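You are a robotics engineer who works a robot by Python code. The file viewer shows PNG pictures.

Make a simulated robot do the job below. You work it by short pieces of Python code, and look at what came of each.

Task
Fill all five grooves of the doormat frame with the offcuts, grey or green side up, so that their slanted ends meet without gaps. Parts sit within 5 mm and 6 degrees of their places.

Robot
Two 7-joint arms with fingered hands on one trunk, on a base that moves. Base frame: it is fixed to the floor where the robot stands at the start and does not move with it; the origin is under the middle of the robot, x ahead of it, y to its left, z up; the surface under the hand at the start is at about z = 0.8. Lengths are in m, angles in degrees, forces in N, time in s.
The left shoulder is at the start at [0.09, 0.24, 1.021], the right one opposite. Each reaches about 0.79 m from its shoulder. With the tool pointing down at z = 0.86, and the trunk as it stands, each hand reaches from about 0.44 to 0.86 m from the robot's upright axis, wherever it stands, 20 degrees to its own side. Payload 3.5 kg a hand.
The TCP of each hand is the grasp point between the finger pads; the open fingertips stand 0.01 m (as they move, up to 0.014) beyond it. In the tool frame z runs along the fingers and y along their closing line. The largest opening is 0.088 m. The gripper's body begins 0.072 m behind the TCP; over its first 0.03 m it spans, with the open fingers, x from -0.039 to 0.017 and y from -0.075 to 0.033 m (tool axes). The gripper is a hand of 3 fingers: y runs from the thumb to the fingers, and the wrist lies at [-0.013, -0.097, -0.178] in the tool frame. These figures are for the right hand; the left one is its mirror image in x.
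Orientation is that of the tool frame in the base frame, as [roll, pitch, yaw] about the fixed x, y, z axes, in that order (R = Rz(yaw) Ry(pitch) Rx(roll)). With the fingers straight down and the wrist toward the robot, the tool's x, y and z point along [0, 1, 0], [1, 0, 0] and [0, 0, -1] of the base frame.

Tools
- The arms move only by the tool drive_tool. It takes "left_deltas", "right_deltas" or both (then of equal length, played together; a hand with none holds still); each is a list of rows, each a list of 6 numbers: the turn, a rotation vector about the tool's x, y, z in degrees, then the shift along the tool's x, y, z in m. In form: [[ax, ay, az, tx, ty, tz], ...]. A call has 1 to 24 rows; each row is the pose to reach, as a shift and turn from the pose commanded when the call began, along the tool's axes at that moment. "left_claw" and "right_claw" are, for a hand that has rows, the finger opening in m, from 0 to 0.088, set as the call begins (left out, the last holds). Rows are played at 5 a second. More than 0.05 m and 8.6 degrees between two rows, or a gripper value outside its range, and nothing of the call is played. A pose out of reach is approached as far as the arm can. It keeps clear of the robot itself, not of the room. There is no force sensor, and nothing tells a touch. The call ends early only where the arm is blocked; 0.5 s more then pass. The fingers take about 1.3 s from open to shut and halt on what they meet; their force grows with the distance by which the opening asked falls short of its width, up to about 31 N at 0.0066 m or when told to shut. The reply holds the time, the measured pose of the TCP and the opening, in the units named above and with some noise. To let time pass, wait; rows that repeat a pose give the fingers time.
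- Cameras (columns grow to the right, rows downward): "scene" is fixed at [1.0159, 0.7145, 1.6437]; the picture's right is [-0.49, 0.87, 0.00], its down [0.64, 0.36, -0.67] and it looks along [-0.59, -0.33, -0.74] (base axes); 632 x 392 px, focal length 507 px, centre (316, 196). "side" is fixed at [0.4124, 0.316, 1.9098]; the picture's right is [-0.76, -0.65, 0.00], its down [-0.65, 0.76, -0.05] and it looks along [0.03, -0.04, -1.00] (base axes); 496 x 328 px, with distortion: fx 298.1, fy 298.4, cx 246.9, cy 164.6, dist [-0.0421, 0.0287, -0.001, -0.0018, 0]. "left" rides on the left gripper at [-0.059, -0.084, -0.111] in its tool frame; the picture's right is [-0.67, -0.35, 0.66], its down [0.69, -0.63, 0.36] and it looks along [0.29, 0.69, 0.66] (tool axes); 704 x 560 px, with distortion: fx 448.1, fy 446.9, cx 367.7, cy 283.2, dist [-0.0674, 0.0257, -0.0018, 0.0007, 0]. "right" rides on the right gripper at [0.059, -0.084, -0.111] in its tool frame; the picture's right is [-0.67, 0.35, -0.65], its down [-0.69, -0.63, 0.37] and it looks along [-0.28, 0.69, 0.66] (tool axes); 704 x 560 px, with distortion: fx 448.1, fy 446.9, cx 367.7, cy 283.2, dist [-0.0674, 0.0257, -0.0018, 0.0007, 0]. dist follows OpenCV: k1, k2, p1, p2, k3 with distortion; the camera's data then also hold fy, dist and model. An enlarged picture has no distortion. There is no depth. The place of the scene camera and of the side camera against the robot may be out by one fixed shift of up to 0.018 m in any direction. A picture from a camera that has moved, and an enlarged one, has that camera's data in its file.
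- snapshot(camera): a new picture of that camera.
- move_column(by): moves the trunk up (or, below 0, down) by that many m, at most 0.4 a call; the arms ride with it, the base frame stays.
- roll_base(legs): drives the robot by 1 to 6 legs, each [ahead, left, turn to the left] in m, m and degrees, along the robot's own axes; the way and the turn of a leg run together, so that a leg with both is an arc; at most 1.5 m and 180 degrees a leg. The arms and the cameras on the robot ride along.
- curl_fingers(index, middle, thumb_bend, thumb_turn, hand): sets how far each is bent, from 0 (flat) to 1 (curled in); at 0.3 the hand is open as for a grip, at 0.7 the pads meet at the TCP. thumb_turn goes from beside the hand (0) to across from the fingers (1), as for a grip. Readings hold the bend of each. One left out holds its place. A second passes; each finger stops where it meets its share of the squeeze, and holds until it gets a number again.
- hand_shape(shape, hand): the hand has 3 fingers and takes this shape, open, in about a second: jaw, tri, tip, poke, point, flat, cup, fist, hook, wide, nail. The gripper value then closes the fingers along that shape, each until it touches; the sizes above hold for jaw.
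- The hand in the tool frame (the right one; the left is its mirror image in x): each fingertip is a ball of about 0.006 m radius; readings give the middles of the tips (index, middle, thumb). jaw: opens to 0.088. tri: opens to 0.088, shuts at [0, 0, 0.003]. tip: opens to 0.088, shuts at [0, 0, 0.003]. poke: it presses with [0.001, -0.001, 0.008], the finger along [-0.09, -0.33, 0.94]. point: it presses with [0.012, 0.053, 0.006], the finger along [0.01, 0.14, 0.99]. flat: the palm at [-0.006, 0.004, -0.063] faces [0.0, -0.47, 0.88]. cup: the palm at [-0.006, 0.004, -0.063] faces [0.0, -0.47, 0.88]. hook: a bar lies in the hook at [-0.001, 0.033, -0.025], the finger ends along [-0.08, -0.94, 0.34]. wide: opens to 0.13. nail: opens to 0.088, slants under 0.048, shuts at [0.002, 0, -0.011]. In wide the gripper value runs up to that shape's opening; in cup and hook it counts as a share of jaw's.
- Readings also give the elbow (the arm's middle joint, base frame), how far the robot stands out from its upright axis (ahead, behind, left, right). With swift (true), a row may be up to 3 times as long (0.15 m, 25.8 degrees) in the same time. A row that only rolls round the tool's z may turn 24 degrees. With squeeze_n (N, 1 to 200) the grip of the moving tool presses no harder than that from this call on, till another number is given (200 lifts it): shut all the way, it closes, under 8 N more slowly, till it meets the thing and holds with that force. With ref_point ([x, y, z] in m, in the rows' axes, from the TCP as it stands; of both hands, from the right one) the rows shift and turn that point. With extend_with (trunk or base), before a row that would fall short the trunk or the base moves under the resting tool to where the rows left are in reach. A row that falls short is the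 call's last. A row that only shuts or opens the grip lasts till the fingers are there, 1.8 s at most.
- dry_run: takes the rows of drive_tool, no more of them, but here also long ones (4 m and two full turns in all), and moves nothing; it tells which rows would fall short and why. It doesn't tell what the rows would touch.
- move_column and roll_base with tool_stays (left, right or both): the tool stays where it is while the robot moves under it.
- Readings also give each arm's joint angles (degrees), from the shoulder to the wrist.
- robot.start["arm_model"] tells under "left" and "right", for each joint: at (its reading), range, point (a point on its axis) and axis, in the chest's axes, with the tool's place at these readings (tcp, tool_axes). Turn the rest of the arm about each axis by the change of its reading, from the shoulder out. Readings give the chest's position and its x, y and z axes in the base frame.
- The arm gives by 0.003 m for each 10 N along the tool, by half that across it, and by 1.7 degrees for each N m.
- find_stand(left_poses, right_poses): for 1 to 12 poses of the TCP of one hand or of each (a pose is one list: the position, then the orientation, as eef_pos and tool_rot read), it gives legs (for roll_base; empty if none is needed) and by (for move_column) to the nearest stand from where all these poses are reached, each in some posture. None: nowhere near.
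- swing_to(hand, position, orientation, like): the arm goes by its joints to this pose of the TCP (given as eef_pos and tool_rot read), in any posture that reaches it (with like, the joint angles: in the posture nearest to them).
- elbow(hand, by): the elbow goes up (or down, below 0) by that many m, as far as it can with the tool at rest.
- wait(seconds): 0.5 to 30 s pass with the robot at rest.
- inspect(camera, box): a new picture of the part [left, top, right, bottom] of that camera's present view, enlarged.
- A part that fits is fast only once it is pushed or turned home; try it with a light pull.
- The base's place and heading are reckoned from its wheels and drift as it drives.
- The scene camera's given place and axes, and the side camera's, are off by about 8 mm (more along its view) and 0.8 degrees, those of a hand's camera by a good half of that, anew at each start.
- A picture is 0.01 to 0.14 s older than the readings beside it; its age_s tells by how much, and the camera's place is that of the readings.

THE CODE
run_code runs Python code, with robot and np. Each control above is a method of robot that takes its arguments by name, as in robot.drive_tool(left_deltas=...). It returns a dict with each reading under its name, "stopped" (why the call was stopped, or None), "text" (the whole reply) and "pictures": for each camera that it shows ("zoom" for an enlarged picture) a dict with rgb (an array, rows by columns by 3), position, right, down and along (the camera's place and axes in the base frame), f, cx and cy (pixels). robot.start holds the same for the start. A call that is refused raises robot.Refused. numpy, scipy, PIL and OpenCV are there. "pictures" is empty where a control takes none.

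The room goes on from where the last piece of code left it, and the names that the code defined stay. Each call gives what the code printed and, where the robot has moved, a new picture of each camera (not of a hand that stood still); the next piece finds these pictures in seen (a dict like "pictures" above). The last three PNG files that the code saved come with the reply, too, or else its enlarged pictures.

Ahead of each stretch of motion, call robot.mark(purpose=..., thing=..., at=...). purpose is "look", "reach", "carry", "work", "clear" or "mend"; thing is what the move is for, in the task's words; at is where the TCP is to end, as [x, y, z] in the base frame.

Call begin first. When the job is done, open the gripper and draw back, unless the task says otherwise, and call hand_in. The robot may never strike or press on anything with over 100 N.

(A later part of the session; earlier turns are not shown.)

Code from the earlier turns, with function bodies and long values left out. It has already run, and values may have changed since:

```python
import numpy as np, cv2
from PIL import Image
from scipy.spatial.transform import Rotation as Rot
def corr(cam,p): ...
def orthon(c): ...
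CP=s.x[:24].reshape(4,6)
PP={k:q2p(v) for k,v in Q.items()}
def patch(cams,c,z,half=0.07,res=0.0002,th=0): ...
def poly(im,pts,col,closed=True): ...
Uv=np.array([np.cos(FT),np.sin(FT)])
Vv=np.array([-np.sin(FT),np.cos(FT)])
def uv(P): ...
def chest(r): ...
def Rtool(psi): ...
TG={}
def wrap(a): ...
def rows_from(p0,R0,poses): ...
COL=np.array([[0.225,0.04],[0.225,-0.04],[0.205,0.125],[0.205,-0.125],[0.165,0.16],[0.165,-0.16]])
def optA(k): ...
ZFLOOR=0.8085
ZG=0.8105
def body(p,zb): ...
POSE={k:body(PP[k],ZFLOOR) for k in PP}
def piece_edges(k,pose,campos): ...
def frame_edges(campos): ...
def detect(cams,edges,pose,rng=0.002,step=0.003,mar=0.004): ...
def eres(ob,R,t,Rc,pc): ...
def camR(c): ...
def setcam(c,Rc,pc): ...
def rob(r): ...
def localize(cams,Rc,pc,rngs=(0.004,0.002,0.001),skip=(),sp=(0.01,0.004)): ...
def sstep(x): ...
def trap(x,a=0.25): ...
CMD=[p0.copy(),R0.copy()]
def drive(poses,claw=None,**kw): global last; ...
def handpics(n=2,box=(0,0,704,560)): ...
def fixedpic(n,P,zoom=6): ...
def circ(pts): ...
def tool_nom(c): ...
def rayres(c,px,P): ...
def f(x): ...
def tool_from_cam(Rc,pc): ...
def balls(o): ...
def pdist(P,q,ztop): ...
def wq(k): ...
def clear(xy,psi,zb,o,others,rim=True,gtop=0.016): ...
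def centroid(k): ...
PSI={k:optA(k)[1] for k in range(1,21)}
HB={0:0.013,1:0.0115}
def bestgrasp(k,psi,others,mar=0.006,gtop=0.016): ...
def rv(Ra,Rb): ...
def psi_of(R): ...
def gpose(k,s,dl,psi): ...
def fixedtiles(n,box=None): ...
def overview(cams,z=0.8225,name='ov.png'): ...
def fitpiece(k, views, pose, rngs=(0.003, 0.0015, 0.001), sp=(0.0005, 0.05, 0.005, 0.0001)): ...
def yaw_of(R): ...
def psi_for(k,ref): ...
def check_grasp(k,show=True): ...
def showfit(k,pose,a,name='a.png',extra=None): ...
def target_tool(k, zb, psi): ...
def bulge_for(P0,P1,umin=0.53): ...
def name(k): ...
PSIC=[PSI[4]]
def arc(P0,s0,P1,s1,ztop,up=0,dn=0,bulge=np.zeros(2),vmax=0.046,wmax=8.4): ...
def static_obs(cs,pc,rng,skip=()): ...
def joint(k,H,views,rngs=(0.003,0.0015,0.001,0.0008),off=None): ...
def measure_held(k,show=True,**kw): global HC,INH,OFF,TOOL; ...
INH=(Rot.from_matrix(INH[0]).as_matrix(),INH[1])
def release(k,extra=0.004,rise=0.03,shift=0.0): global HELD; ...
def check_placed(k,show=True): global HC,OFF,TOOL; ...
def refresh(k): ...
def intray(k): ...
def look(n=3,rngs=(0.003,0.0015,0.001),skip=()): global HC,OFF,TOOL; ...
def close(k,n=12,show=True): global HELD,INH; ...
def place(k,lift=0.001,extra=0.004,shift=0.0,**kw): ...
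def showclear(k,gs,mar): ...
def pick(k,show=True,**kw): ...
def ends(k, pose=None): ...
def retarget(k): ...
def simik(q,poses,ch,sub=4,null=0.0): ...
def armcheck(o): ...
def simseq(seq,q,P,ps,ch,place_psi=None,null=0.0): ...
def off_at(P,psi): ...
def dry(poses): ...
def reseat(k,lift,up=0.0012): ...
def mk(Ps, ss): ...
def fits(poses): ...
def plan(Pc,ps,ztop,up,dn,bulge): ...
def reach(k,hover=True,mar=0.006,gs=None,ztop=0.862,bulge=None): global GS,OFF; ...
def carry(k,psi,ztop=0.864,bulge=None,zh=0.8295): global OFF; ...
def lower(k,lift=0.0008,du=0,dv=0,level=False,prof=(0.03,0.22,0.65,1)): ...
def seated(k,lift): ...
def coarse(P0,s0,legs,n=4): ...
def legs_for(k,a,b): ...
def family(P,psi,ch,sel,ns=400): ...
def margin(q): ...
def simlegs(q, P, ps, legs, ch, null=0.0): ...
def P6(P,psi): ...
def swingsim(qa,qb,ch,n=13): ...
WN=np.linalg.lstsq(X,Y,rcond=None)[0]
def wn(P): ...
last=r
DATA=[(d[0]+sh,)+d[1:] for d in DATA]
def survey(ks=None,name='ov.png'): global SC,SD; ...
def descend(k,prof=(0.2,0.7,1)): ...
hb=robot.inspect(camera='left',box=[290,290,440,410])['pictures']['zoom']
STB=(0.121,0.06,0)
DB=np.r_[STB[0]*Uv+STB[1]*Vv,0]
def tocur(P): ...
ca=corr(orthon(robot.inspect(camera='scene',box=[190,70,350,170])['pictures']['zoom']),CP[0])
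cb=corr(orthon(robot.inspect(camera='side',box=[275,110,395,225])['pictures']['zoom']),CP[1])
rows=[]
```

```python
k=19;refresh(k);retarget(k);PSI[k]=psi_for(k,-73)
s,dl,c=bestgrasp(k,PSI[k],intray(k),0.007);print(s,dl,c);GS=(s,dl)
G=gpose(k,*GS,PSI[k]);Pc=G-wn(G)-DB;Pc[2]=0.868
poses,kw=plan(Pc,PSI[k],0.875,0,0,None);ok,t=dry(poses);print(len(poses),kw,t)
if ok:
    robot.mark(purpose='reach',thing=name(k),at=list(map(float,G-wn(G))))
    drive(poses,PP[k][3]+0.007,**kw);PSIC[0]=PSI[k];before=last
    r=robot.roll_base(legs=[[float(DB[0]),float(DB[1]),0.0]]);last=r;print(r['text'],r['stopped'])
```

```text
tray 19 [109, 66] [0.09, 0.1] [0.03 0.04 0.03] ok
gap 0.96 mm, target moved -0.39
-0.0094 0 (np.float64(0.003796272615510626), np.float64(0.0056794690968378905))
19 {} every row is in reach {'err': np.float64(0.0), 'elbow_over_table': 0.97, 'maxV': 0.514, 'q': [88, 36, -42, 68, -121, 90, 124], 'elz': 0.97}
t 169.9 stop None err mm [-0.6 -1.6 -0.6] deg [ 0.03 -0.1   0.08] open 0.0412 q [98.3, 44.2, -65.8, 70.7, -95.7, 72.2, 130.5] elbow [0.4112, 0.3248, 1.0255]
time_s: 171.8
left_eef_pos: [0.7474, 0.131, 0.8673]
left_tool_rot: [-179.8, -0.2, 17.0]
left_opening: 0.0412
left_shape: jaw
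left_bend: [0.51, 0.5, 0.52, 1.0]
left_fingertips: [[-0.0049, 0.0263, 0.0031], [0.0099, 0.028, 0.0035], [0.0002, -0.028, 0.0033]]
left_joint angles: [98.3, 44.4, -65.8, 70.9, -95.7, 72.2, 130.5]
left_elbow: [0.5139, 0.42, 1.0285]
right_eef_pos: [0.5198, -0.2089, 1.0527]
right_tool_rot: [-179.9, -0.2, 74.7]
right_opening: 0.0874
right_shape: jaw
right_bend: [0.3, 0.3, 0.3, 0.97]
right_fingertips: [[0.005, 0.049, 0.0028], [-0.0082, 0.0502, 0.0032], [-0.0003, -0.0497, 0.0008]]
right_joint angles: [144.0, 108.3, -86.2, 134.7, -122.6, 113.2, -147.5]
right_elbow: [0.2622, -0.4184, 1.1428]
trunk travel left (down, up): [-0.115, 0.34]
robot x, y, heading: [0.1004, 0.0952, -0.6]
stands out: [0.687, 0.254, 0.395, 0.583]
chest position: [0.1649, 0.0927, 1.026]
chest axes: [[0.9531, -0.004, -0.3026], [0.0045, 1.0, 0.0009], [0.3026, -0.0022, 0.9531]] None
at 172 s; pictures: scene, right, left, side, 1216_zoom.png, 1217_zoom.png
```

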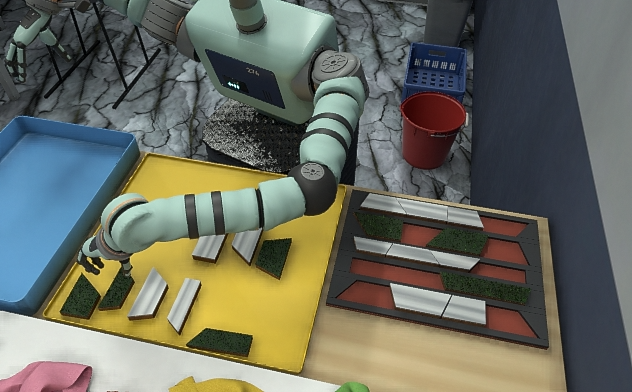

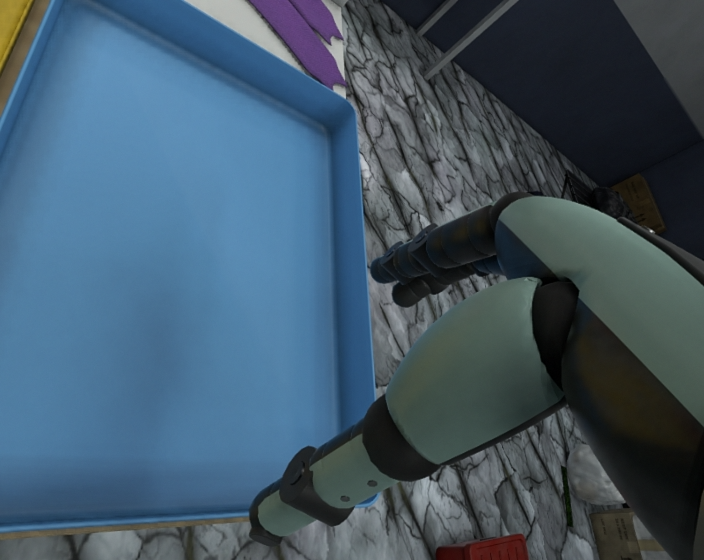

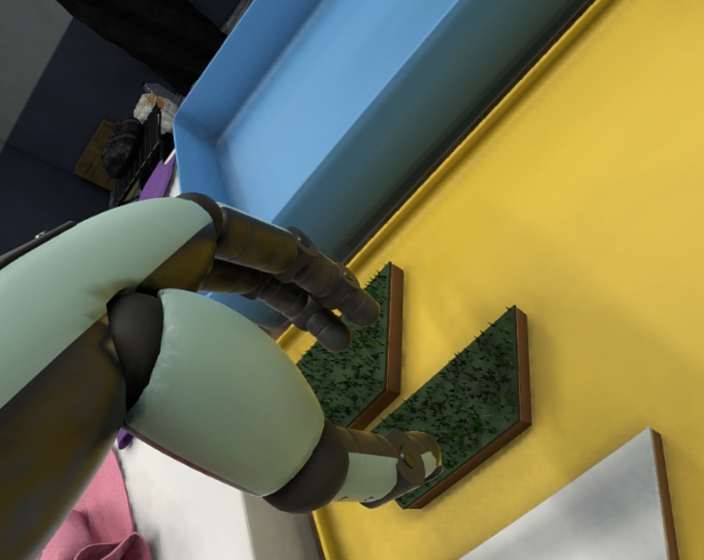

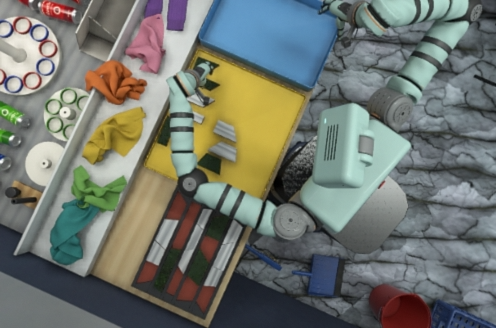

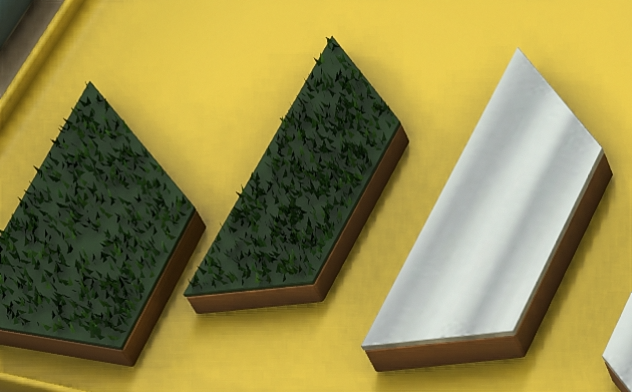

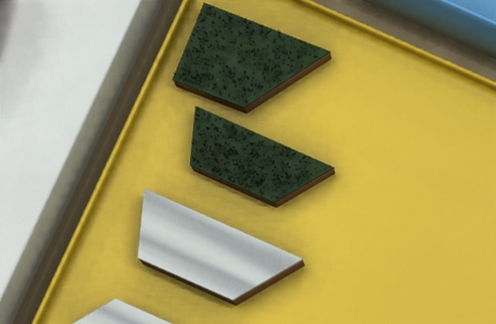

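```python
CMD[0]=np.array([0.7474,0.131,0.8673]);OFF=wn(CMD[0]);DATA_A=DATA;DATA=[]
look(rngs=(0.006,0.004,0.002,0.001));look();DATA=DATA[-1:]
pose,info=check_grasp(19)
def off_at(P,psi):
    J=WN[1:];X=np.array([np.r_[d[0][:2],0.002*wrap(psi_of(d[1])-psi)]-np.r_[P[:2],0] for d in DATA]);Y=np.array([d[4]-d[0] for d in DATA])-X[:,:2]@J
    w=1/(0.08**2+(X**2).sum(1));w/=w.sum();A=np.c_[np.ones(len(X)),X]
    return np.linalg.solve(A.T@(w[:,None]*A)+np.diag([0,2e-3,2e-3,5e-3]),A.T@(w[:,None]*Y))[0]
Gc=gpose(19,*GS,PSI[19])-OFF;Tc=np.r_[TG[19][:2],0.845]-off_at(TG[19][:2],17)
for zt in(0.864,0.89):
    Ps,ss=arc(Gc,PSI[19],Tc,17,zt,1.5,1.5);L=[(Gc,Rtool(PSI[19]))]+[(p,Rtool(s)) for p,s in zip(Ps,ss)]+[(Tc-[0,0,0.018],Rtool(17))]
    print(len(L),robot.dry_run(left_deltas=rows_from(*CMD,L))['text'].split('\n')[0])
    o=simik(last['left_joint angles'],L,chest(last))
    for x in o[::2]: print(np.round(x[0]),round(x[1]*1e3,1),np.round(np.r_[uv(x[2][3]),x[2][3,2]],2))
```

```text
loc {'n': 134, 'mad': 0.067, 'd': array([ 0.13, -0.09,  0.09, -1.89,  1.67,  0.83]), 'sd': array([0.54, 0.54, 0.69])} OFF [-7.61  3.49  3.36] [ 0.16 -0.14  0.01]
loc {'n': 134, 'mad': 0.069, 'd': array([ 0.12, -0.09,  0.08, -0.25, -0.33, -0.02]), 'sd': array([0.54, 0.54, 0.69])} OFF [-7.61  3.5   3.35] [ 0.15 -0.14  0.01]
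piece 19 {'n': [93, 28, 87], 'mad': [0.08, 0.1, 0.15], 'd': array([-0.  , -0.  ,  0.07, -0.01,  0.05,  0.01]), 'sd': array([0.03, 0.03, 0.15, 0.1 , 0.08, 0.09])}
  piece in tool mm [ 9.9 -0.9 62.2] yaw off 0.06
21 every row is in reach
[ 93.  42. -66.  69. -96.  68. 129.] 0.0 [0.61 0.25 1.  ]
[ 96.  44. -66.  70. -96.  70. 130.] 0.0 [0.61 0.25 1.02]
[ 94.  54. -65.  84. -99.  68. 143.] 0.0 [0.61 0.3  1.03]
[  88.   71.  -63.  105. -106.   63.  164.] 0.0 [0.58 0.39 1.04]
[  72.   87.  -50.  119. -112.   62.  172.] 24.2 [0.52 0.46 1.04]
[  25.   79.    6.  127. -129.   85.  172.] 10.5 [0.45 0.51 0.96]
[   2.   71.   33.  130. -136.   95.  172.] 0.0 [0.38 0.53 0.93]
[ -13.   63.   50.  130. -139.   99.  169.] 0.0 [0.31 0.54 0.91]
[ -20.   57.   59.  127. -142.  100.  167.] 0.0 [0.27 0.54 0.91]
[ -21.   54.   58.  126. -143.   98.  167.] 0.0 [0.26 0.54 0.9 ]
[ -20.   52.   55.  126. -145.   95.  166.] 0.0 [0.25 0.53 0.89]
21 every row is in reach
[ 93.  42. -66.  69. -96.  68. 129.] 0.0 [0.61 0.25 1.  ]
[ 98.  44. -66.  70. -95.  72. 130.] 0.0 [0.61 0.25 1.03]
[ 97.  54. -64.  84. -98.  71. 143.] 0.0 [0.61 0.3  1.04]
[  91.   72.  -62.  104. -104.   66.  163.] 0.0 [0.58 0.39 1.05]
[  79.   89.  -54.  119. -108.   63.  172.] 20.8 [0.52 0.46 1.06]
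[  47.  109.  -28.  127. -102.   52.  172.] 59.6 [0.44 0.51 1.11]
[ 48. 134. -47. 132. -85.  27. 172.] 77.6 [0.36 0.48 1.2 ]
[ 42. 147. -60. 132. -49.  11. 171.] 13.4 [0.32 0.45 1.24]
[ 49. 147. -74. 129. -51.  11. 172.] 26.4 [0.31 0.46 1.23]
[ 43. 147. -77. 128. -47.   2. 172.] 0.1 [0.32 0.46 1.24]
[ 38. 143. -76. 128. -44.  -5. 172.] 0.0 [0.34 0.46 1.23]
at 172 s; pictures: scene, side, a.png
```

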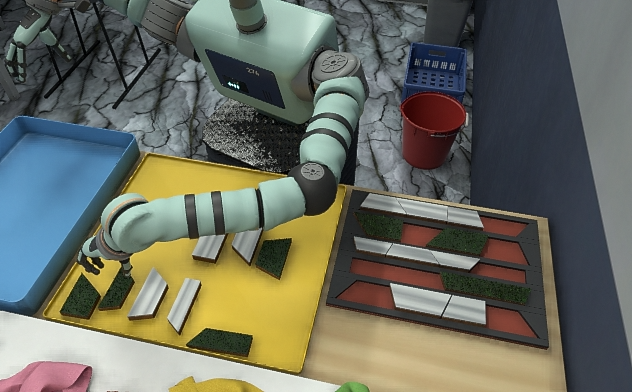

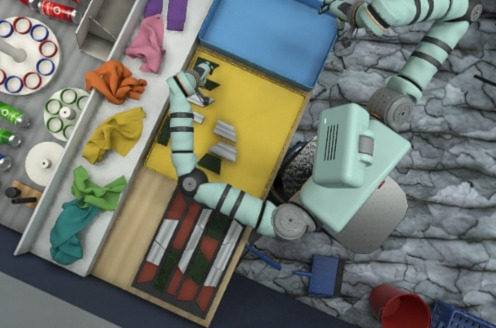

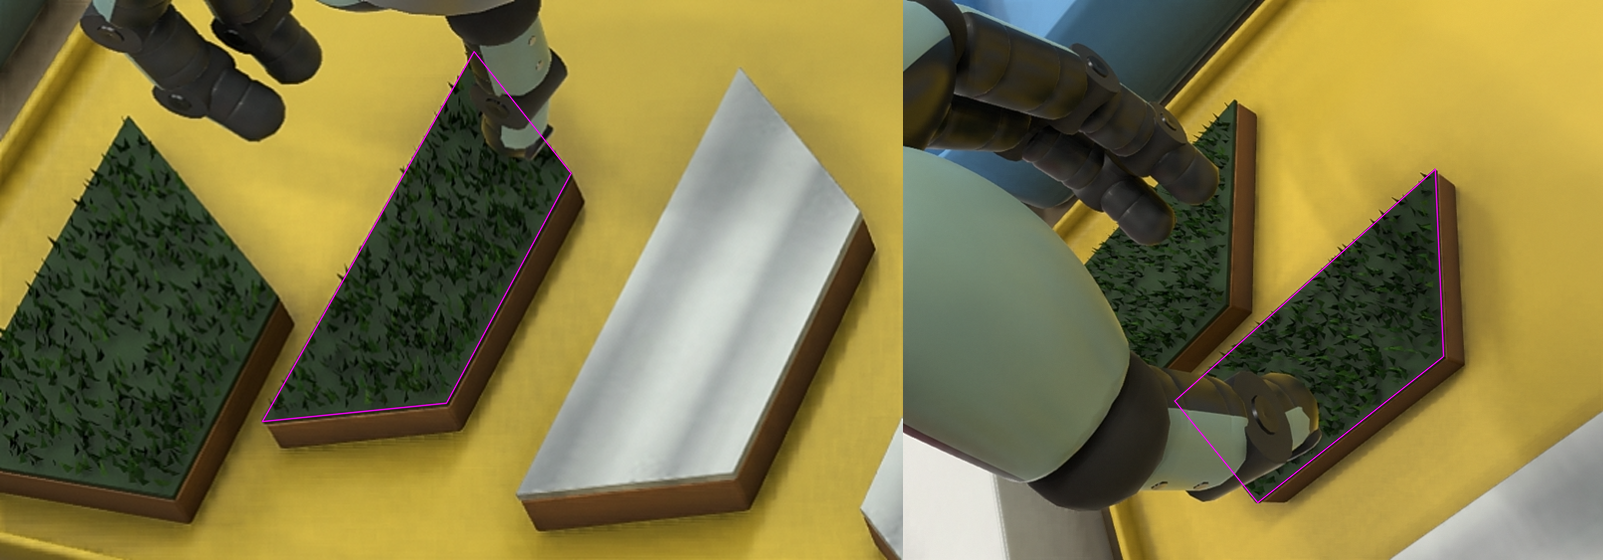

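```python
def arc2(P0,s0,P1,s1,ztop,up,dn,bulge,lag,vmax=0.046,wmax=8.4):
    # like arc, but the turn starts late (lag>0) or ends early (lag<0), as a share of the rows
    for N in range(8,60):
        i=np.arange(0,N+1.);x=(i-up)/(N-up-dn);a=abs(lag)
        h=trap(x/(1-0.6*a),0.2) if lag>=0 else trap((x-0.6*a)/(1-0.6*a),0.2);g=trap((x-a)/(1-a),0.15) if lag>=0 else trap(x/(1-a),0.15)
        xy=P0[:2]+h[:,None]*(P1-P0)[:2]+(4*h*(1-h))[:,None]*bulge;nu=up+2.5;nd=dn+2.5
        z=P0[2]+(ztop-P0[2])*(1-(1-np.clip(i/nu,0,1))**1.7)+(P1[2]-ztop)*sstep((i-(N-nd))/nd);P=np.c_[xy,z];ps=s0+(s1-s0)*g
        if np.linalg.norm(np.diff(P,axis=0),axis=1).max()<=vmax and abs(np.diff(ps)).max()<=wmax: break
    return P[1:],ps[1:]
for lag,bg in[(0.2,0.0),(0.3,0.0),(0.3,0.04),(0.38,0.03),(0.2,0.05)]:
    Ps,ss=arc2(Gc,PSI[19],Tc,17,0.862,1.5,1.5,bg*Uv,lag);L=[(Gc,Rtool(PSI[19]))]+[(p,Rtool(s)) for p,s in zip(Ps,ss)]
    o=simik(last['left_joint angles'],L,chest(last));print(lag,bg,len(Ps),armcheck(o),[int(x[0][6]) for x in o[::2]])
```

```text
0.2 0.0 21 {'err': np.float64(0.0), 'elbow_over_table': 1.0, 'maxV': 0.514, 'q': [41, 146, -76, 128, -45, 0, 171], 'elz': 1.237} [129, 129, 131, 132, 143, 151, 148, 140, 143, 164, 170]
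0.3 0.0 23 {'err': np.float64(3.8), 'elbow_over_table': 1.0, 'maxV': 0.52, 'q': [41, 146, -76, 128, -20, 0, 146], 'elz': 1.237} [129, 129, 131, 130, 124, 125, 121, 112, 111, 124, 141, 146]
0.3 0.04 24 {'err': np.float64(4.9), 'elbow_over_table': 1.0, 'maxV': 0.52, 'q': [41, 146, -76, 128, -18, 0, 144], 'elz': 1.237} [129, 129, 128, 125, 118, 119, 123, 116, 110, 116, 133, 143, 144]
0.38 0.03 25 {'err': np.float64(6.2), 'elbow_over_table': 1.0, 'maxV': 0.533, 'q': [41, 146, -76, 128, -4, 0, 131], 'elz': 1.237} [129, 129, 129, 126, 119, 108, 102, 95, 89, 96, 111, 126, 130]
0.2 0.05 23 {'err': np.float64(1.7), 'elbow_over_table': 1.0, 'maxV': 0.514, 'q': [41, 146, -76, 128, -42, 0, 168], 'elz': 1.237} [129, 129, 128, 124, 130, 141, 147, 145, 139, 145, 162, 167]
at 172 s; pictures: none, as the robot has not moved
```

```python
chB=chest(last)
qs,pts=family(Gc,PSI[19],chB,lambda q:(q[:,5]>0)&(q[:,0]>0)&(q[:,4]<0))
for ez in(0.91,0.925,0.94,0.955,0.97):
    q=qs[np.argmin(abs(pts[:,3,2]-ez))]
    for lag,bg in[(0,0),(0.1,0.0),(0.1,0.04),(0.2,0.03)]:
        Ps,ss=arc2(Gc,PSI[19],Tc,17,0.862,1.5,1.5,bg*Uv,lag);L=[(p,Rtool(s)) for p,s in zip(Ps,ss)]
        o=simik(q,L,chB);print(ez,lag,bg,len(Ps),armcheck(o),'min margin',round(min(margin(x[0]) for x in o)))
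```

```text
0.91 0 0 19 {'err': np.float64(0.0), 'elbow_over_table': 0.864, 'maxV': 0.521, 'q': [-10, 48, 58, 127, -155, 112, 154], 'elz': 0.851} min margin 9
0.91 0.1 0.0 20 {'err': np.float64(0.0), 'elbow_over_table': 0.864, 'maxV': 0.525, 'q': [-10, 48, 58, 127, -155, 113, 154], 'elz': 0.85} min margin 9
0.91 0.1 0.04 21 {'err': np.float64(0.0), 'elbow_over_table': 0.867, 'maxV': 0.526, 'q': [-10, 48, 58, 127, -155, 112, 155], 'elz': 0.852} min margin 9
0.91 0.2 0.03 22 {'err': np.float64(0.0), 'elbow_over_table': 0.872, 'maxV': 0.532, 'q': [-10, 48, 58, 127, -155, 112, 154], 'elz': 0.851} min margin 9
0.925 0 0 19 {'err': np.float64(0.0), 'elbow_over_table': 0.898, 'maxV': 0.536, 'q': [-18, 52, 58, 126, -147, 102, 163], 'elz': 0.883} min margin 5
0.925 0.1 0.0 20 {'err': np.float64(0.0), 'elbow_over_table': 0.898, 'maxV': 0.536, 'q': [-18, 52, 58, 126, -147, 102, 163], 'elz': 0.883} min margin 9
0.925 0.1 0.04 21 {'err': np.float64(0.0), 'elbow_over_table': 0.904, 'maxV': 0.538, 'q': [-18, 52, 58, 126, -146, 101, 164], 'elz': 0.886} min margin 8
0.925 0.2 0.03 22 {'err': np.float64(0.0), 'elbow_over_table': 0.906, 'maxV': 0.543, 'q': [-18, 52, 58, 126, -146, 101, 164], 'elz': 0.886} min margin 8
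0.94 0 0 19 {'err': np.float64(1.2), 'elbow_over_table': 0.922, 'maxV': 0.543, 'q': [-22, 54, 57, 126, -143, 97, 167], 'elz': 0.9} min margin 0
0.94 0.1 0.0 20 {'err': np.float64(0.0), 'elbow_over_table': 0.928, 'maxV': 0.545, 'q': [-23, 55, 57, 126, -142, 95, 168], 'elz': 0.906} min margin 4
0.94 0.1 0.04 21 {'err': np.float64(0.0), 'elbow_over_table': 0.929, 'maxV': 0.547, 'q': [-24, 55, 57, 126, -141, 94, 169], 'elz': 0.91} min margin 3
0.94 0.2 0.03 22 {'err': np.float64(0.0), 'elbow_over_table': 0.937, 'maxV': 0.549, 'q': [-24, 55, 57, 126, -141, 94, 169], 'elz': 0.911} min margin 3
0.955 0 0 19 {'err': np.float64(7.7), 'elbow_over_table': 0.922, 'maxV': 0.543, 'q': [-22, 54, 57, 126, -143, 96, 167], 'elz': 0.9} min margin 0
0.955 0.1 0.0 20 {'err': np.float64(2.6), 'elbow_over_table': 0.965, 'maxV': 0.558, 'q': [-27, 57, 58, 126, -139, 90, 172], 'elz': 0.923} min margin 0
0.955 0.1 0.04 21 {'err': np.float64(3.3), 'elbow_over_table': 0.965, 'maxV': 0.559, 'q': [-27, 57, 58, 126, -139, 90, 172], 'elz': 0.923} min margin 0
0.955 0.2 0.03 22 {'err': np.float64(4.0), 'elbow_over_table': 0.965, 'maxV': 0.559, 'q': [-27, 57, 58, 126, -139, 90, 172], 'elz': 0.923} min margin 0
0.97 0 0 19 {'err': np.float64(10.6), 'elbow_over_table': 0.922, 'maxV': 0.543, 'q': [-22, 54, 57, 126, -143, 96, 167], 'elz': 0.9} min margin 0
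0.97 0.1 0.0 20 {'err': np.float64(8.1), 'elbow_over_table': 0.976, 'maxV': 0.511, 'q': [41, 146, -76, 128, -45, 0, 171], 'elz': 1.237} min margin 0
0.97 0.1 0.04 21 {'err': np.float64(1.3), 'elbow_over_table': 0.976, 'maxV': 0.51, 'q': [41, 146, -76, 128, -44, 0, 170], 'elz': 1.237} min margin 0
0.97 0.2 0.03 22 {'err': np.float64(5.4), 'elbow_over_table': 0.976, 'maxV': 0.511, 'q': [41, 146, -76, 128, -18, 0, 144], 'elz': 1.237} min margin 0
at 172 s; pictures: none, as the robot has not moved
```

```python
k=19;POSE[k]=pose
robot.mark(purpose='reach',thing=name(k),at=list(map(float,Gc)))
r=robot.elbow(hand='left',by=-0.072);last=r;print(r['stopped'],r['left_joint angles'],r['left_elbow'],r['left_eef_pos'])
look()
HB[1]=0.012
descend(k,(0.2,0.6,0.9,1));look();pose,info=check_grasp(k);POSE[k]=pose
Ps,ss=arc2(CMD[0],PSI[19],Tc,17,0.862,1.5,1.5,0.03*Uv,0.15);L=[(p,Rtool(s)) for p,s in zip(Ps,ss)];print(dry(L))
```

```text
None [85.6, 34.3, -37.1, 70.4, -126.6, 93.7, 123.4] [0.5101, 0.394, 0.9561] [0.7464, 0.1309, 0.8672]
loc {'n': 132, 'mad': 0.079, 'd': array([ 0.13, -0.1 ,  0.01, -0.29, -0.52, -0.53]), 'sd': array([0.53, 0.54, 0.69])} OFF [-7.7   3.23  2.84] [ 0.   -0.    0.06]
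t 173.9 stop None err mm [-0.5 -0.4 -0.3] deg [ 0.    0.   -0.23] open 0.0412 q [81.1, 33.0, -37.9, 70.1, -127.2, 89.1, 122.9] elbow [0.5025, 0.3942, 0.9364]
loc {'n': 79, 'mad': 0.092, 'd': array([ 0.02, -0.08,  0.11, -0.56, -0.48,  0.56]), 'sd': array([0.43, 0.4 , 0.66])} OFF [-8.    2.94  3.5 ] [0.07 0.   0.16]
piece 19 {'n': [70, 14, 56], 'mad': [0.09, 0.07, 0.09], 'd': array([-0.  , -0.  ,  0.  , -0.02, -0.03, -0.01]), 'sd': array([0.03, 0.03, 0.19, 0.12, 0.1 , 0.09])}
  piece in tool mm [ 9.7 -0.6 15.7] yaw off -0.1
(True, "every row is in reach {'err': np.float64(0.0), 'elbow_over_table': 0.921, 'maxV': 0.543, 'q': [-21, 54, 58, 126, -143, 97, 167], 'elz': 0.899}")
at 174 s; pictures: scene, left, side, a.png
```

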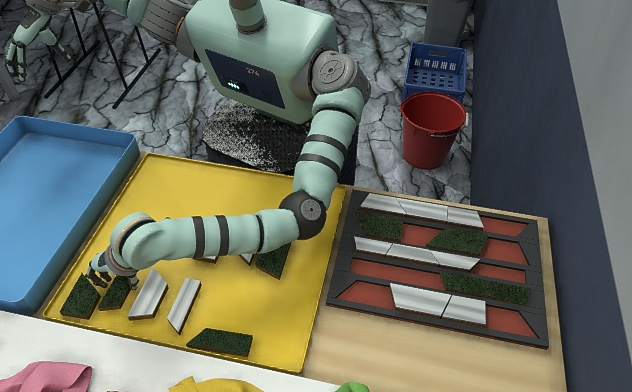

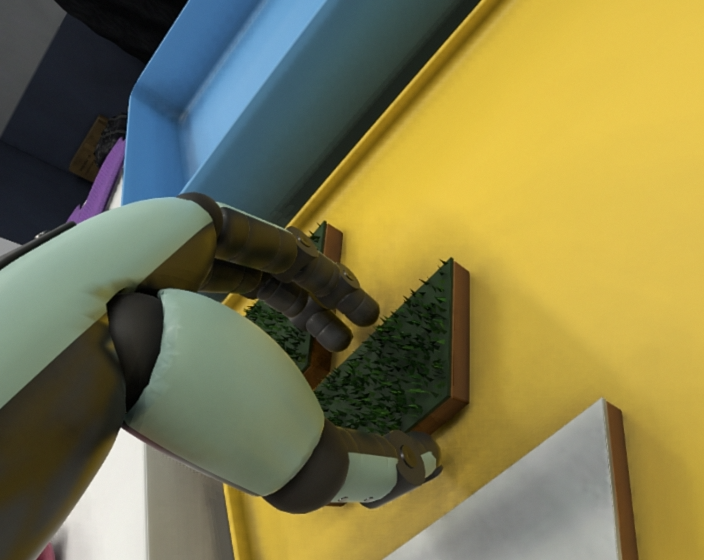

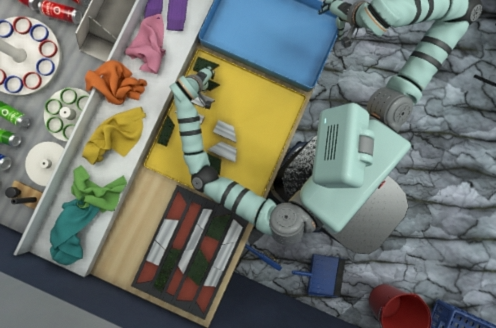

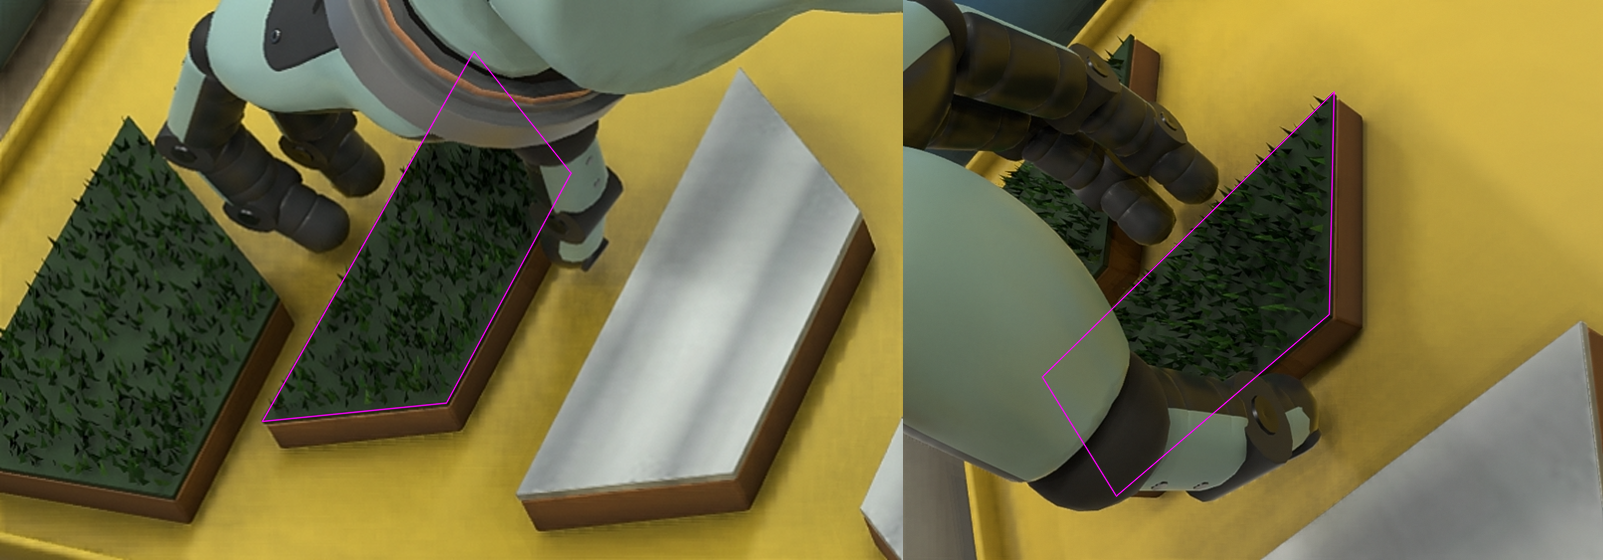

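```python
def unyaw():
    global INH
    R,t=INH;a=np.arctan2(R[1,0],R[0,0]);a=(a+np.pi/2)%np.pi-np.pi/2;INH=(Rot.from_euler('z',-a).as_matrix()@R,np.r_[t[0],-0.0005,t[2]])
def carry(k,psi,ztop=0.864,bulge=None,zh=0.830,lag=None):
    global OFF
    unyaw();P,ps=target_tool(k,zh,psi);off=off_at(P,ps);Pc=P-off
    if lag is None: poses,kw=plan(Pc,ps,ztop-OFF[2],1.5,1.5,bulge)
    else: poses,kw=mk(*arc2(CMD[0],PSIC[0],Pc,ps,ztop-OFF[2],1.5,1.5,bulge,lag)),{}
    ok,t=dry(poses);print(len(poses),kw,t)
    if not ok: return False
    robot.mark(purpose='carry',thing=name(k),at=list(map(float,Pc)))
    r=drive(poses,**kw);PSIC[0]=ps;OFF=off;return r['stopped'] is None
if close(19) and carry(19,17,ztop=0.866,bulge=0.03*Uv,lag=0.15,zh=0.831): measure_held(19,rngs=(0.005,0.003,0.0015,0.001,0.0008))
```

```text
t 175.1 stop None err mm [-0.4 -0.4 -0.1] deg [ 0.12 -0.07 -0.13] open 0.0325 q [81.1, 33.0, -37.9, 70.1, -127.1, 89.1, 122.9] elbow [0.5025, 0.3942, 0.9364]
[[-0.0044, 0.0221, 0.0034], [0.0093, 0.0228, 0.0028], [-0.0002, -0.0223, 0.0024]]
held {'n': [40, 49, 56, 13], 'mad': [0.05, 0.06, 0.01, 0.16], 'slip': array([-0.11, -0.25, -0.32,  0.13,  1.13,  0.08]), 'sd': array([0.37, 0.29, 0.34])} 
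  OFF [-8.01  2.83  3.7 ] [-0.04 -0.05  0.1 ]
  to target: U,V mm [-154.81  558.75] z 0.8086 rot [ 0.36  0.11 89.55] in hand [ 9.9  0.5 15.8]
21 {} every row is in reach {'err': np.float64(0.0), 'elbow_over_table': 0.921, 'maxV': 0.542, 'q': [-21, 55, 57, 127, -144, 97, 169], 'elz': 0.9}
t 180.5 stop None err mm [ 2.   1.5 -1. ] deg [-0.07 -0.12 -0.2 ] open 0.0315 q [-19.4, 54.3, 57.4, 127.8, -145.1, 99.7, 167.5] elbow [0.0901, 0.5934, 0.8911]
held {'n': [212, 26, 45, 13], 'mad': [0.11, 0.01, 0.02, 0.21], 'slip': array([ 0.41, -0.96, -0.04,  0.09,  0.61,  0.73]), 'sd': array([0.3 , 0.29, 0.22])} 
  OFF [-3.52  0.36  2.86] [ 0.01 -0.18  0.  ]
  to target: U,V mm [-2.33  0.04] z 0.8299 rot [ 1.23  0.33 -0.04] in hand [10.   0.1 16.5]
at 181 s; pictures: scene, left, side, a.png
```

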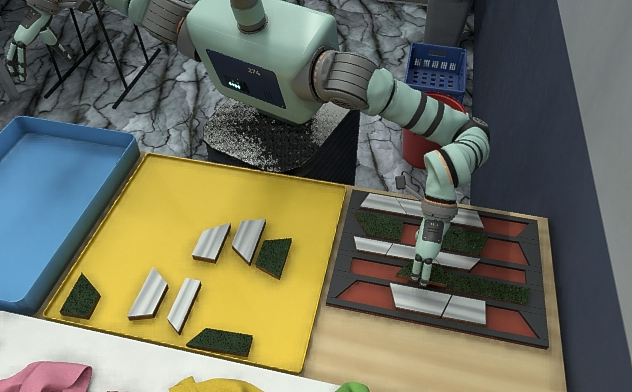

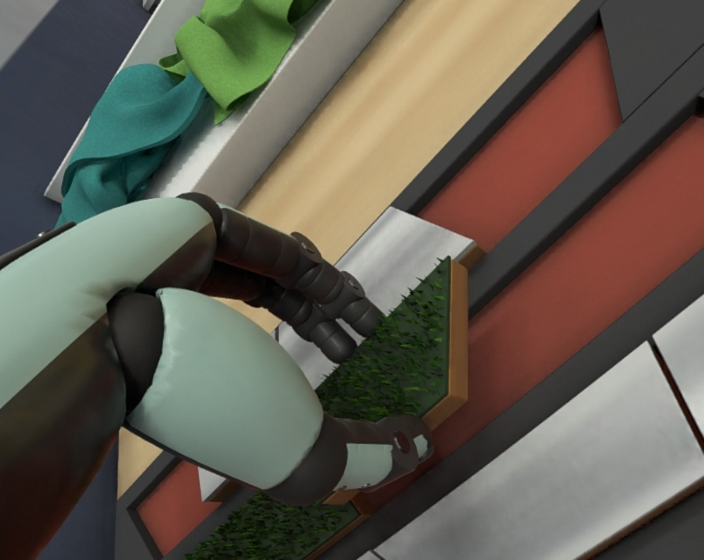

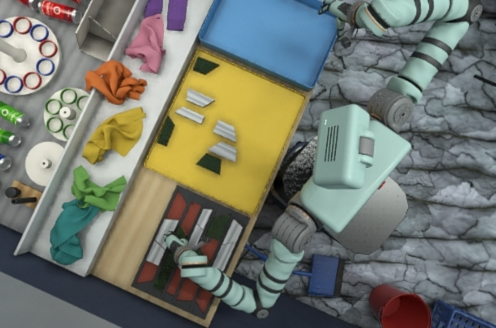

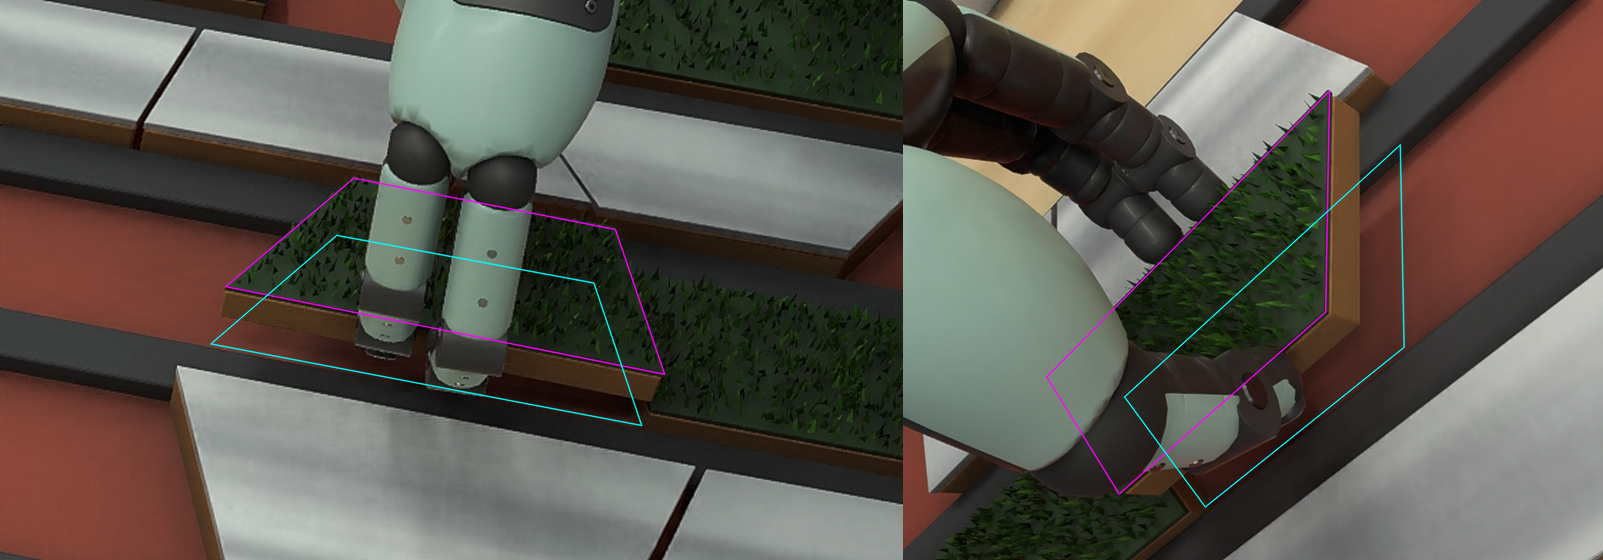

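```python
lower(19,0.0078,du=0.0005,prof=(0.05,0.5,1));measure_held(19)
if np.abs(uv(POSE[19][1]-np.r_[TG[19][:2],0])).max()<0.0013:
    lower(19,0.0035,prof=(0.15,1));measure_held(19);print(last['left_fingertips'])
```

```text
t 181.4 stop None err mm [2.9 0.2 0.6] deg [-0.07 -0.12 -0.15] open 0.0315 q [-19.4, 52.7, 55.9, 128.2, -146.1, 98.4, 167.5] elbow [0.0895, 0.5862, 0.8865]
held {'n': [221, 35, 42, 6], 'mad': [0.09, 0.06, 0.01, 0.47], 'slip': array([-0.27, -0.11, -0.14, -0.23, -0.17, -0.34]), 'sd': array([0.26, 0.27, 0.22])} 
  OFF [-3.15  0.1   2.94] [ 0.04 -0.34  0.03]
  to target: U,V mm [-0.64  0.59] z 0.8187 rot [ 1.23  0.78 -0.17] in hand [ 9.7 -0.1 16.2]
t 182.3 stop None err mm [2.1 1.3 0.4] deg [-0.07 -0.12  0.01] open 0.0315 q [-19.5, 51.9, 55.4, 128.2, -146.4, 97.8, 167.3] elbow [0.0883, 0.5834, 0.8834]
held {'n': [215, 39, 35, 0], 'mad': [0.09, 0.09, 0.01, 9], 'slip': array([-0.  ,  0.05,  0.05, -0.06,  0.12,  0.02]), 'sd': array([0.23, 0.24, 0.22])} 
  OFF [-3.6  -0.19  2.99] [ 0.04 -0.33  0.19]
  to target: U,V mm [0.43 0.21] z 0.814 rot [ 1.19  0.76 -0.11] in hand [ 9.7  0.1 16.2]
[[-0.0044, 0.0221, 0.0034], [0.0107, 0.0218, 0.0033], [-0.0002, -0.0223, 0.0024]]
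at 182 s; pictures: scene, left, side, a.png
```

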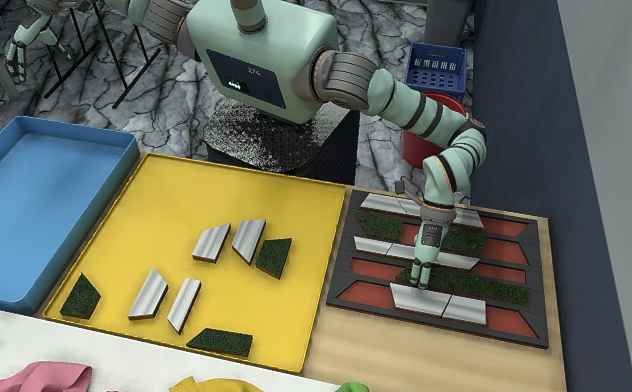

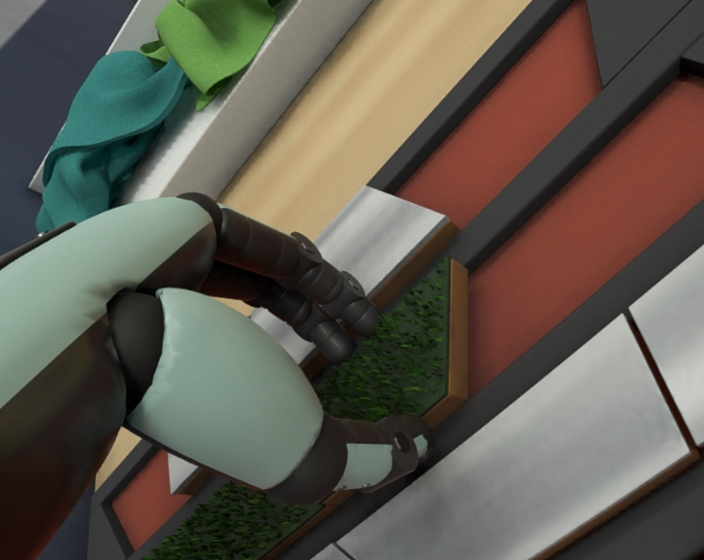

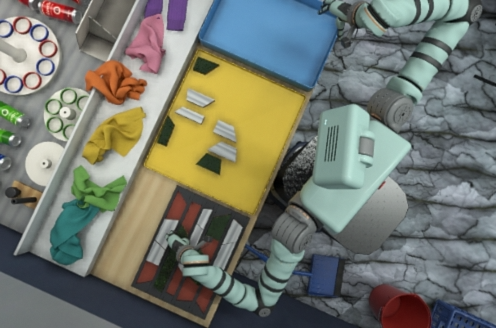

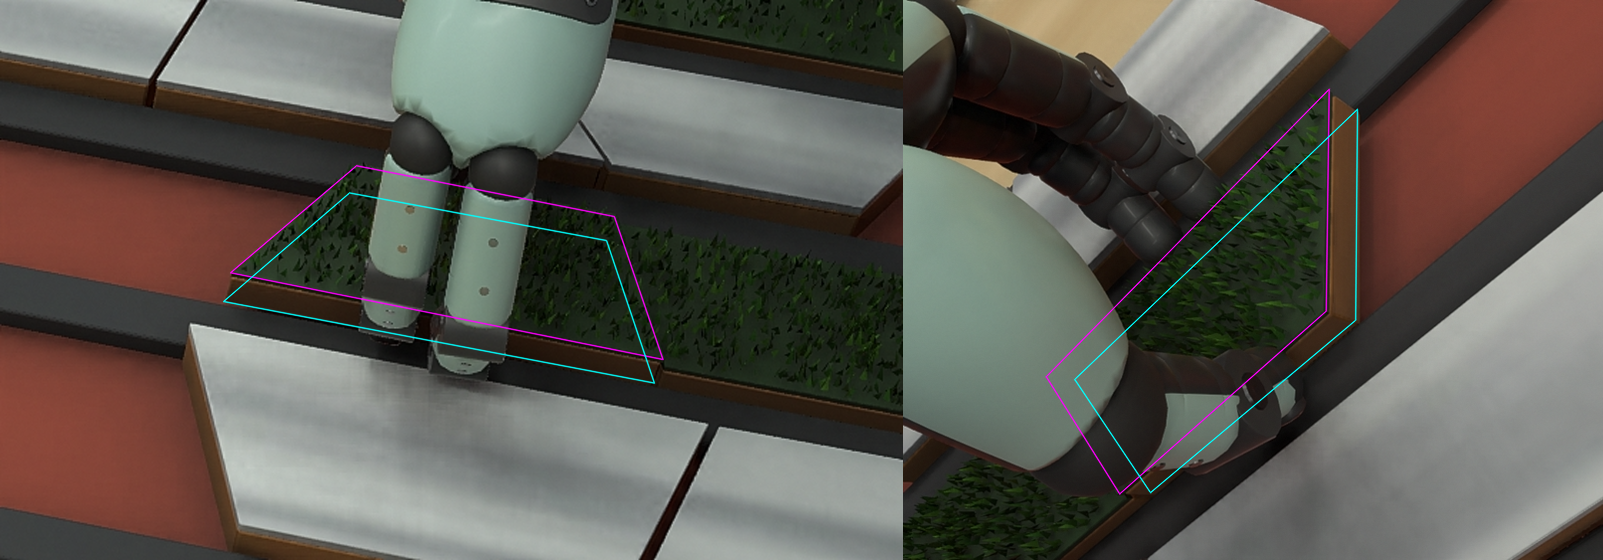

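```python
release(19,0.003);check_placed(19);check_placed(12,False);check_placed(16,False)
def reach(k,hover=True,mar=0.006,gs=None,ztop=0.862,bulge=None,lag=None,psi=None):
    global OFF,GS
    PSI[k]=psi_for(k,PSI[k] if psi is None else psi)
    if gs is None:
        s,dl,c=bestgrasp(k,PSI[k],intray(k),mar);print('grasp s %.1f dl %.1f clear %.1f %.1f'%(s*1e3,dl*1e3,c[0]*1e3,c[1]*1e3));gs=(s,dl)
    GS=gs;G=gpose(k,GS[0],GS[1]+0.0005,PSI[k]);off=off_at(G,PSI[k]);Pc=G-off+np.array([0,0,0.02 if hover else 0])
    if lag is None: poses,kw=plan(Pc,PSI[k],max(ztop,CMD[0][2]),0,0.5 if hover else 3,bulge)
    else: poses,kw=mk(*arc2(CMD[0],PSIC[0],Pc,PSI[k],max(ztop,CMD[0][2]),0,0.5 if hover else 3,bulge,lag)),{}
    ok,t=dry(poses);print(len(poses),kw,t)
    if not ok: return False
    robot.mark(purpose='reach',thing=name(k),at=list(map(float,G-off)))
    r=drive(poses,PP[k][3]+mar,**kw);PSIC[0]=PSI[k];OFF=off;return r['stopped'] is None
k=20;retarget(k)
if abs(POSE[19][1][2]-ZG)<0.0009 and refresh(k) and reach(k,mar=0.008,gs=(-0.003,-0.001),ztop=0.866,bulge=0.03*Uv,lag=-0.15):
    look();pose,info=check_grasp(k)
    Gc=gpose(k,*GS,PSI[k])-OFF;Tc=np.r_[TG[k][:2],0.846]-off_at(TG[k][:2],-163)
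    Ps,ss=arc(Gc,PSI[k],Tc,-163,0.862,1.5,1.5);print(dry([(Gc,Rtool(PSI[k]))]+[(p,Rtool(s)) for p,s in zip(Ps,ss)]+[(Tc-[0,0,0.018],Rtool(-163))]))
```

```text
t 184.1 stop None err mm [-0.1  1.8 -0. ] deg [-0.07 -0.12  0.01] open 0.0369 q [-20.0, 55.4, 59.9, 128.0, -143.9, 101.6, 167.0] elbow [0.0935, 0.5922, 0.9007]
placed 19 [39] [0.02] off U,V mm [-0.46 -0.43] z-floor 0.06 rot [-0.21  0.46  0.3 ] sd [1.31 1.28 0.87 1.33 0.48 1.82]
   flat fit [-0.35 -0.47] 0.32
placed 12 [139, 111] [0.03, 0.1] off U,V mm [-0.03 -1.73] z-floor 0.33 rot [ 0.33  0.08 -0.44] sd [0.13 0.15 0.07 0.06 0.06 0.08]
   flat fit [-0.09 -1.81] -0.31
placed 16 [76, 80] [0.02, 0.16] off U,V mm [-0.34 -0.35] z-floor 0.16 rot [-0.36  0.39  0.41] sd [0.21 0.28 0.13 0.1  0.1  0.11]
   flat fit [-0.23 -0.26] 0.29
gap 0.82 mm, target moved 0.00
tray 20 [117, 84] [0.02, 0.09] [0.05 0.03 0.08] ok
21 {} every row is in reach {'err': np.float64(0.0), 'elbow_over_table': 0.916, 'maxV': 0.543, 'q': [95, 20, -38, 37, -125, 85, 113], 'elz': 0.984}
t 189.2 stop None err mm [-0.8  1.8  1.5] deg [-0.   -0.    0.02] open 0.0632 q [94.5, 22.2, -40.3, 42.2, -123.8, 85.3, 115.9] elbow [0.5225, 0.3196, 0.9835]
loc {'n': 58, 'mad': 0.008, 'd': array([-0.  ,  0.03,  0.03,  0.03,  0.5 ,  0.08]), 'sd': array([0.55, 0.69, 0.8 ])} OFF [-8.31  3.86  3.44] [-0.24  0.18  0.08]
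piece 20 {'n': [74, 30, 88], 'mad': [0.01, 0.0, 0.01], 'd': array([-0.  , -0.  ,  0.01,  0.  , -0.  , -0.  ]), 'sd': array([0.03, 0.03, 0.14, 0.07, 0.09, 0.09])}
  piece in tool mm [ 3.   0.9 35. ] yaw off -0.07
(True, "every row is in reach {'err': np.float64(0.0), 'elbow_over_table': 0.957, 'maxV': 0.509, 'q': [32, 131, -54, 118, -80, 97, -17], 'elz': 1.194}")
at 189 s; pictures: scene, left, side, p.png, a.png
```

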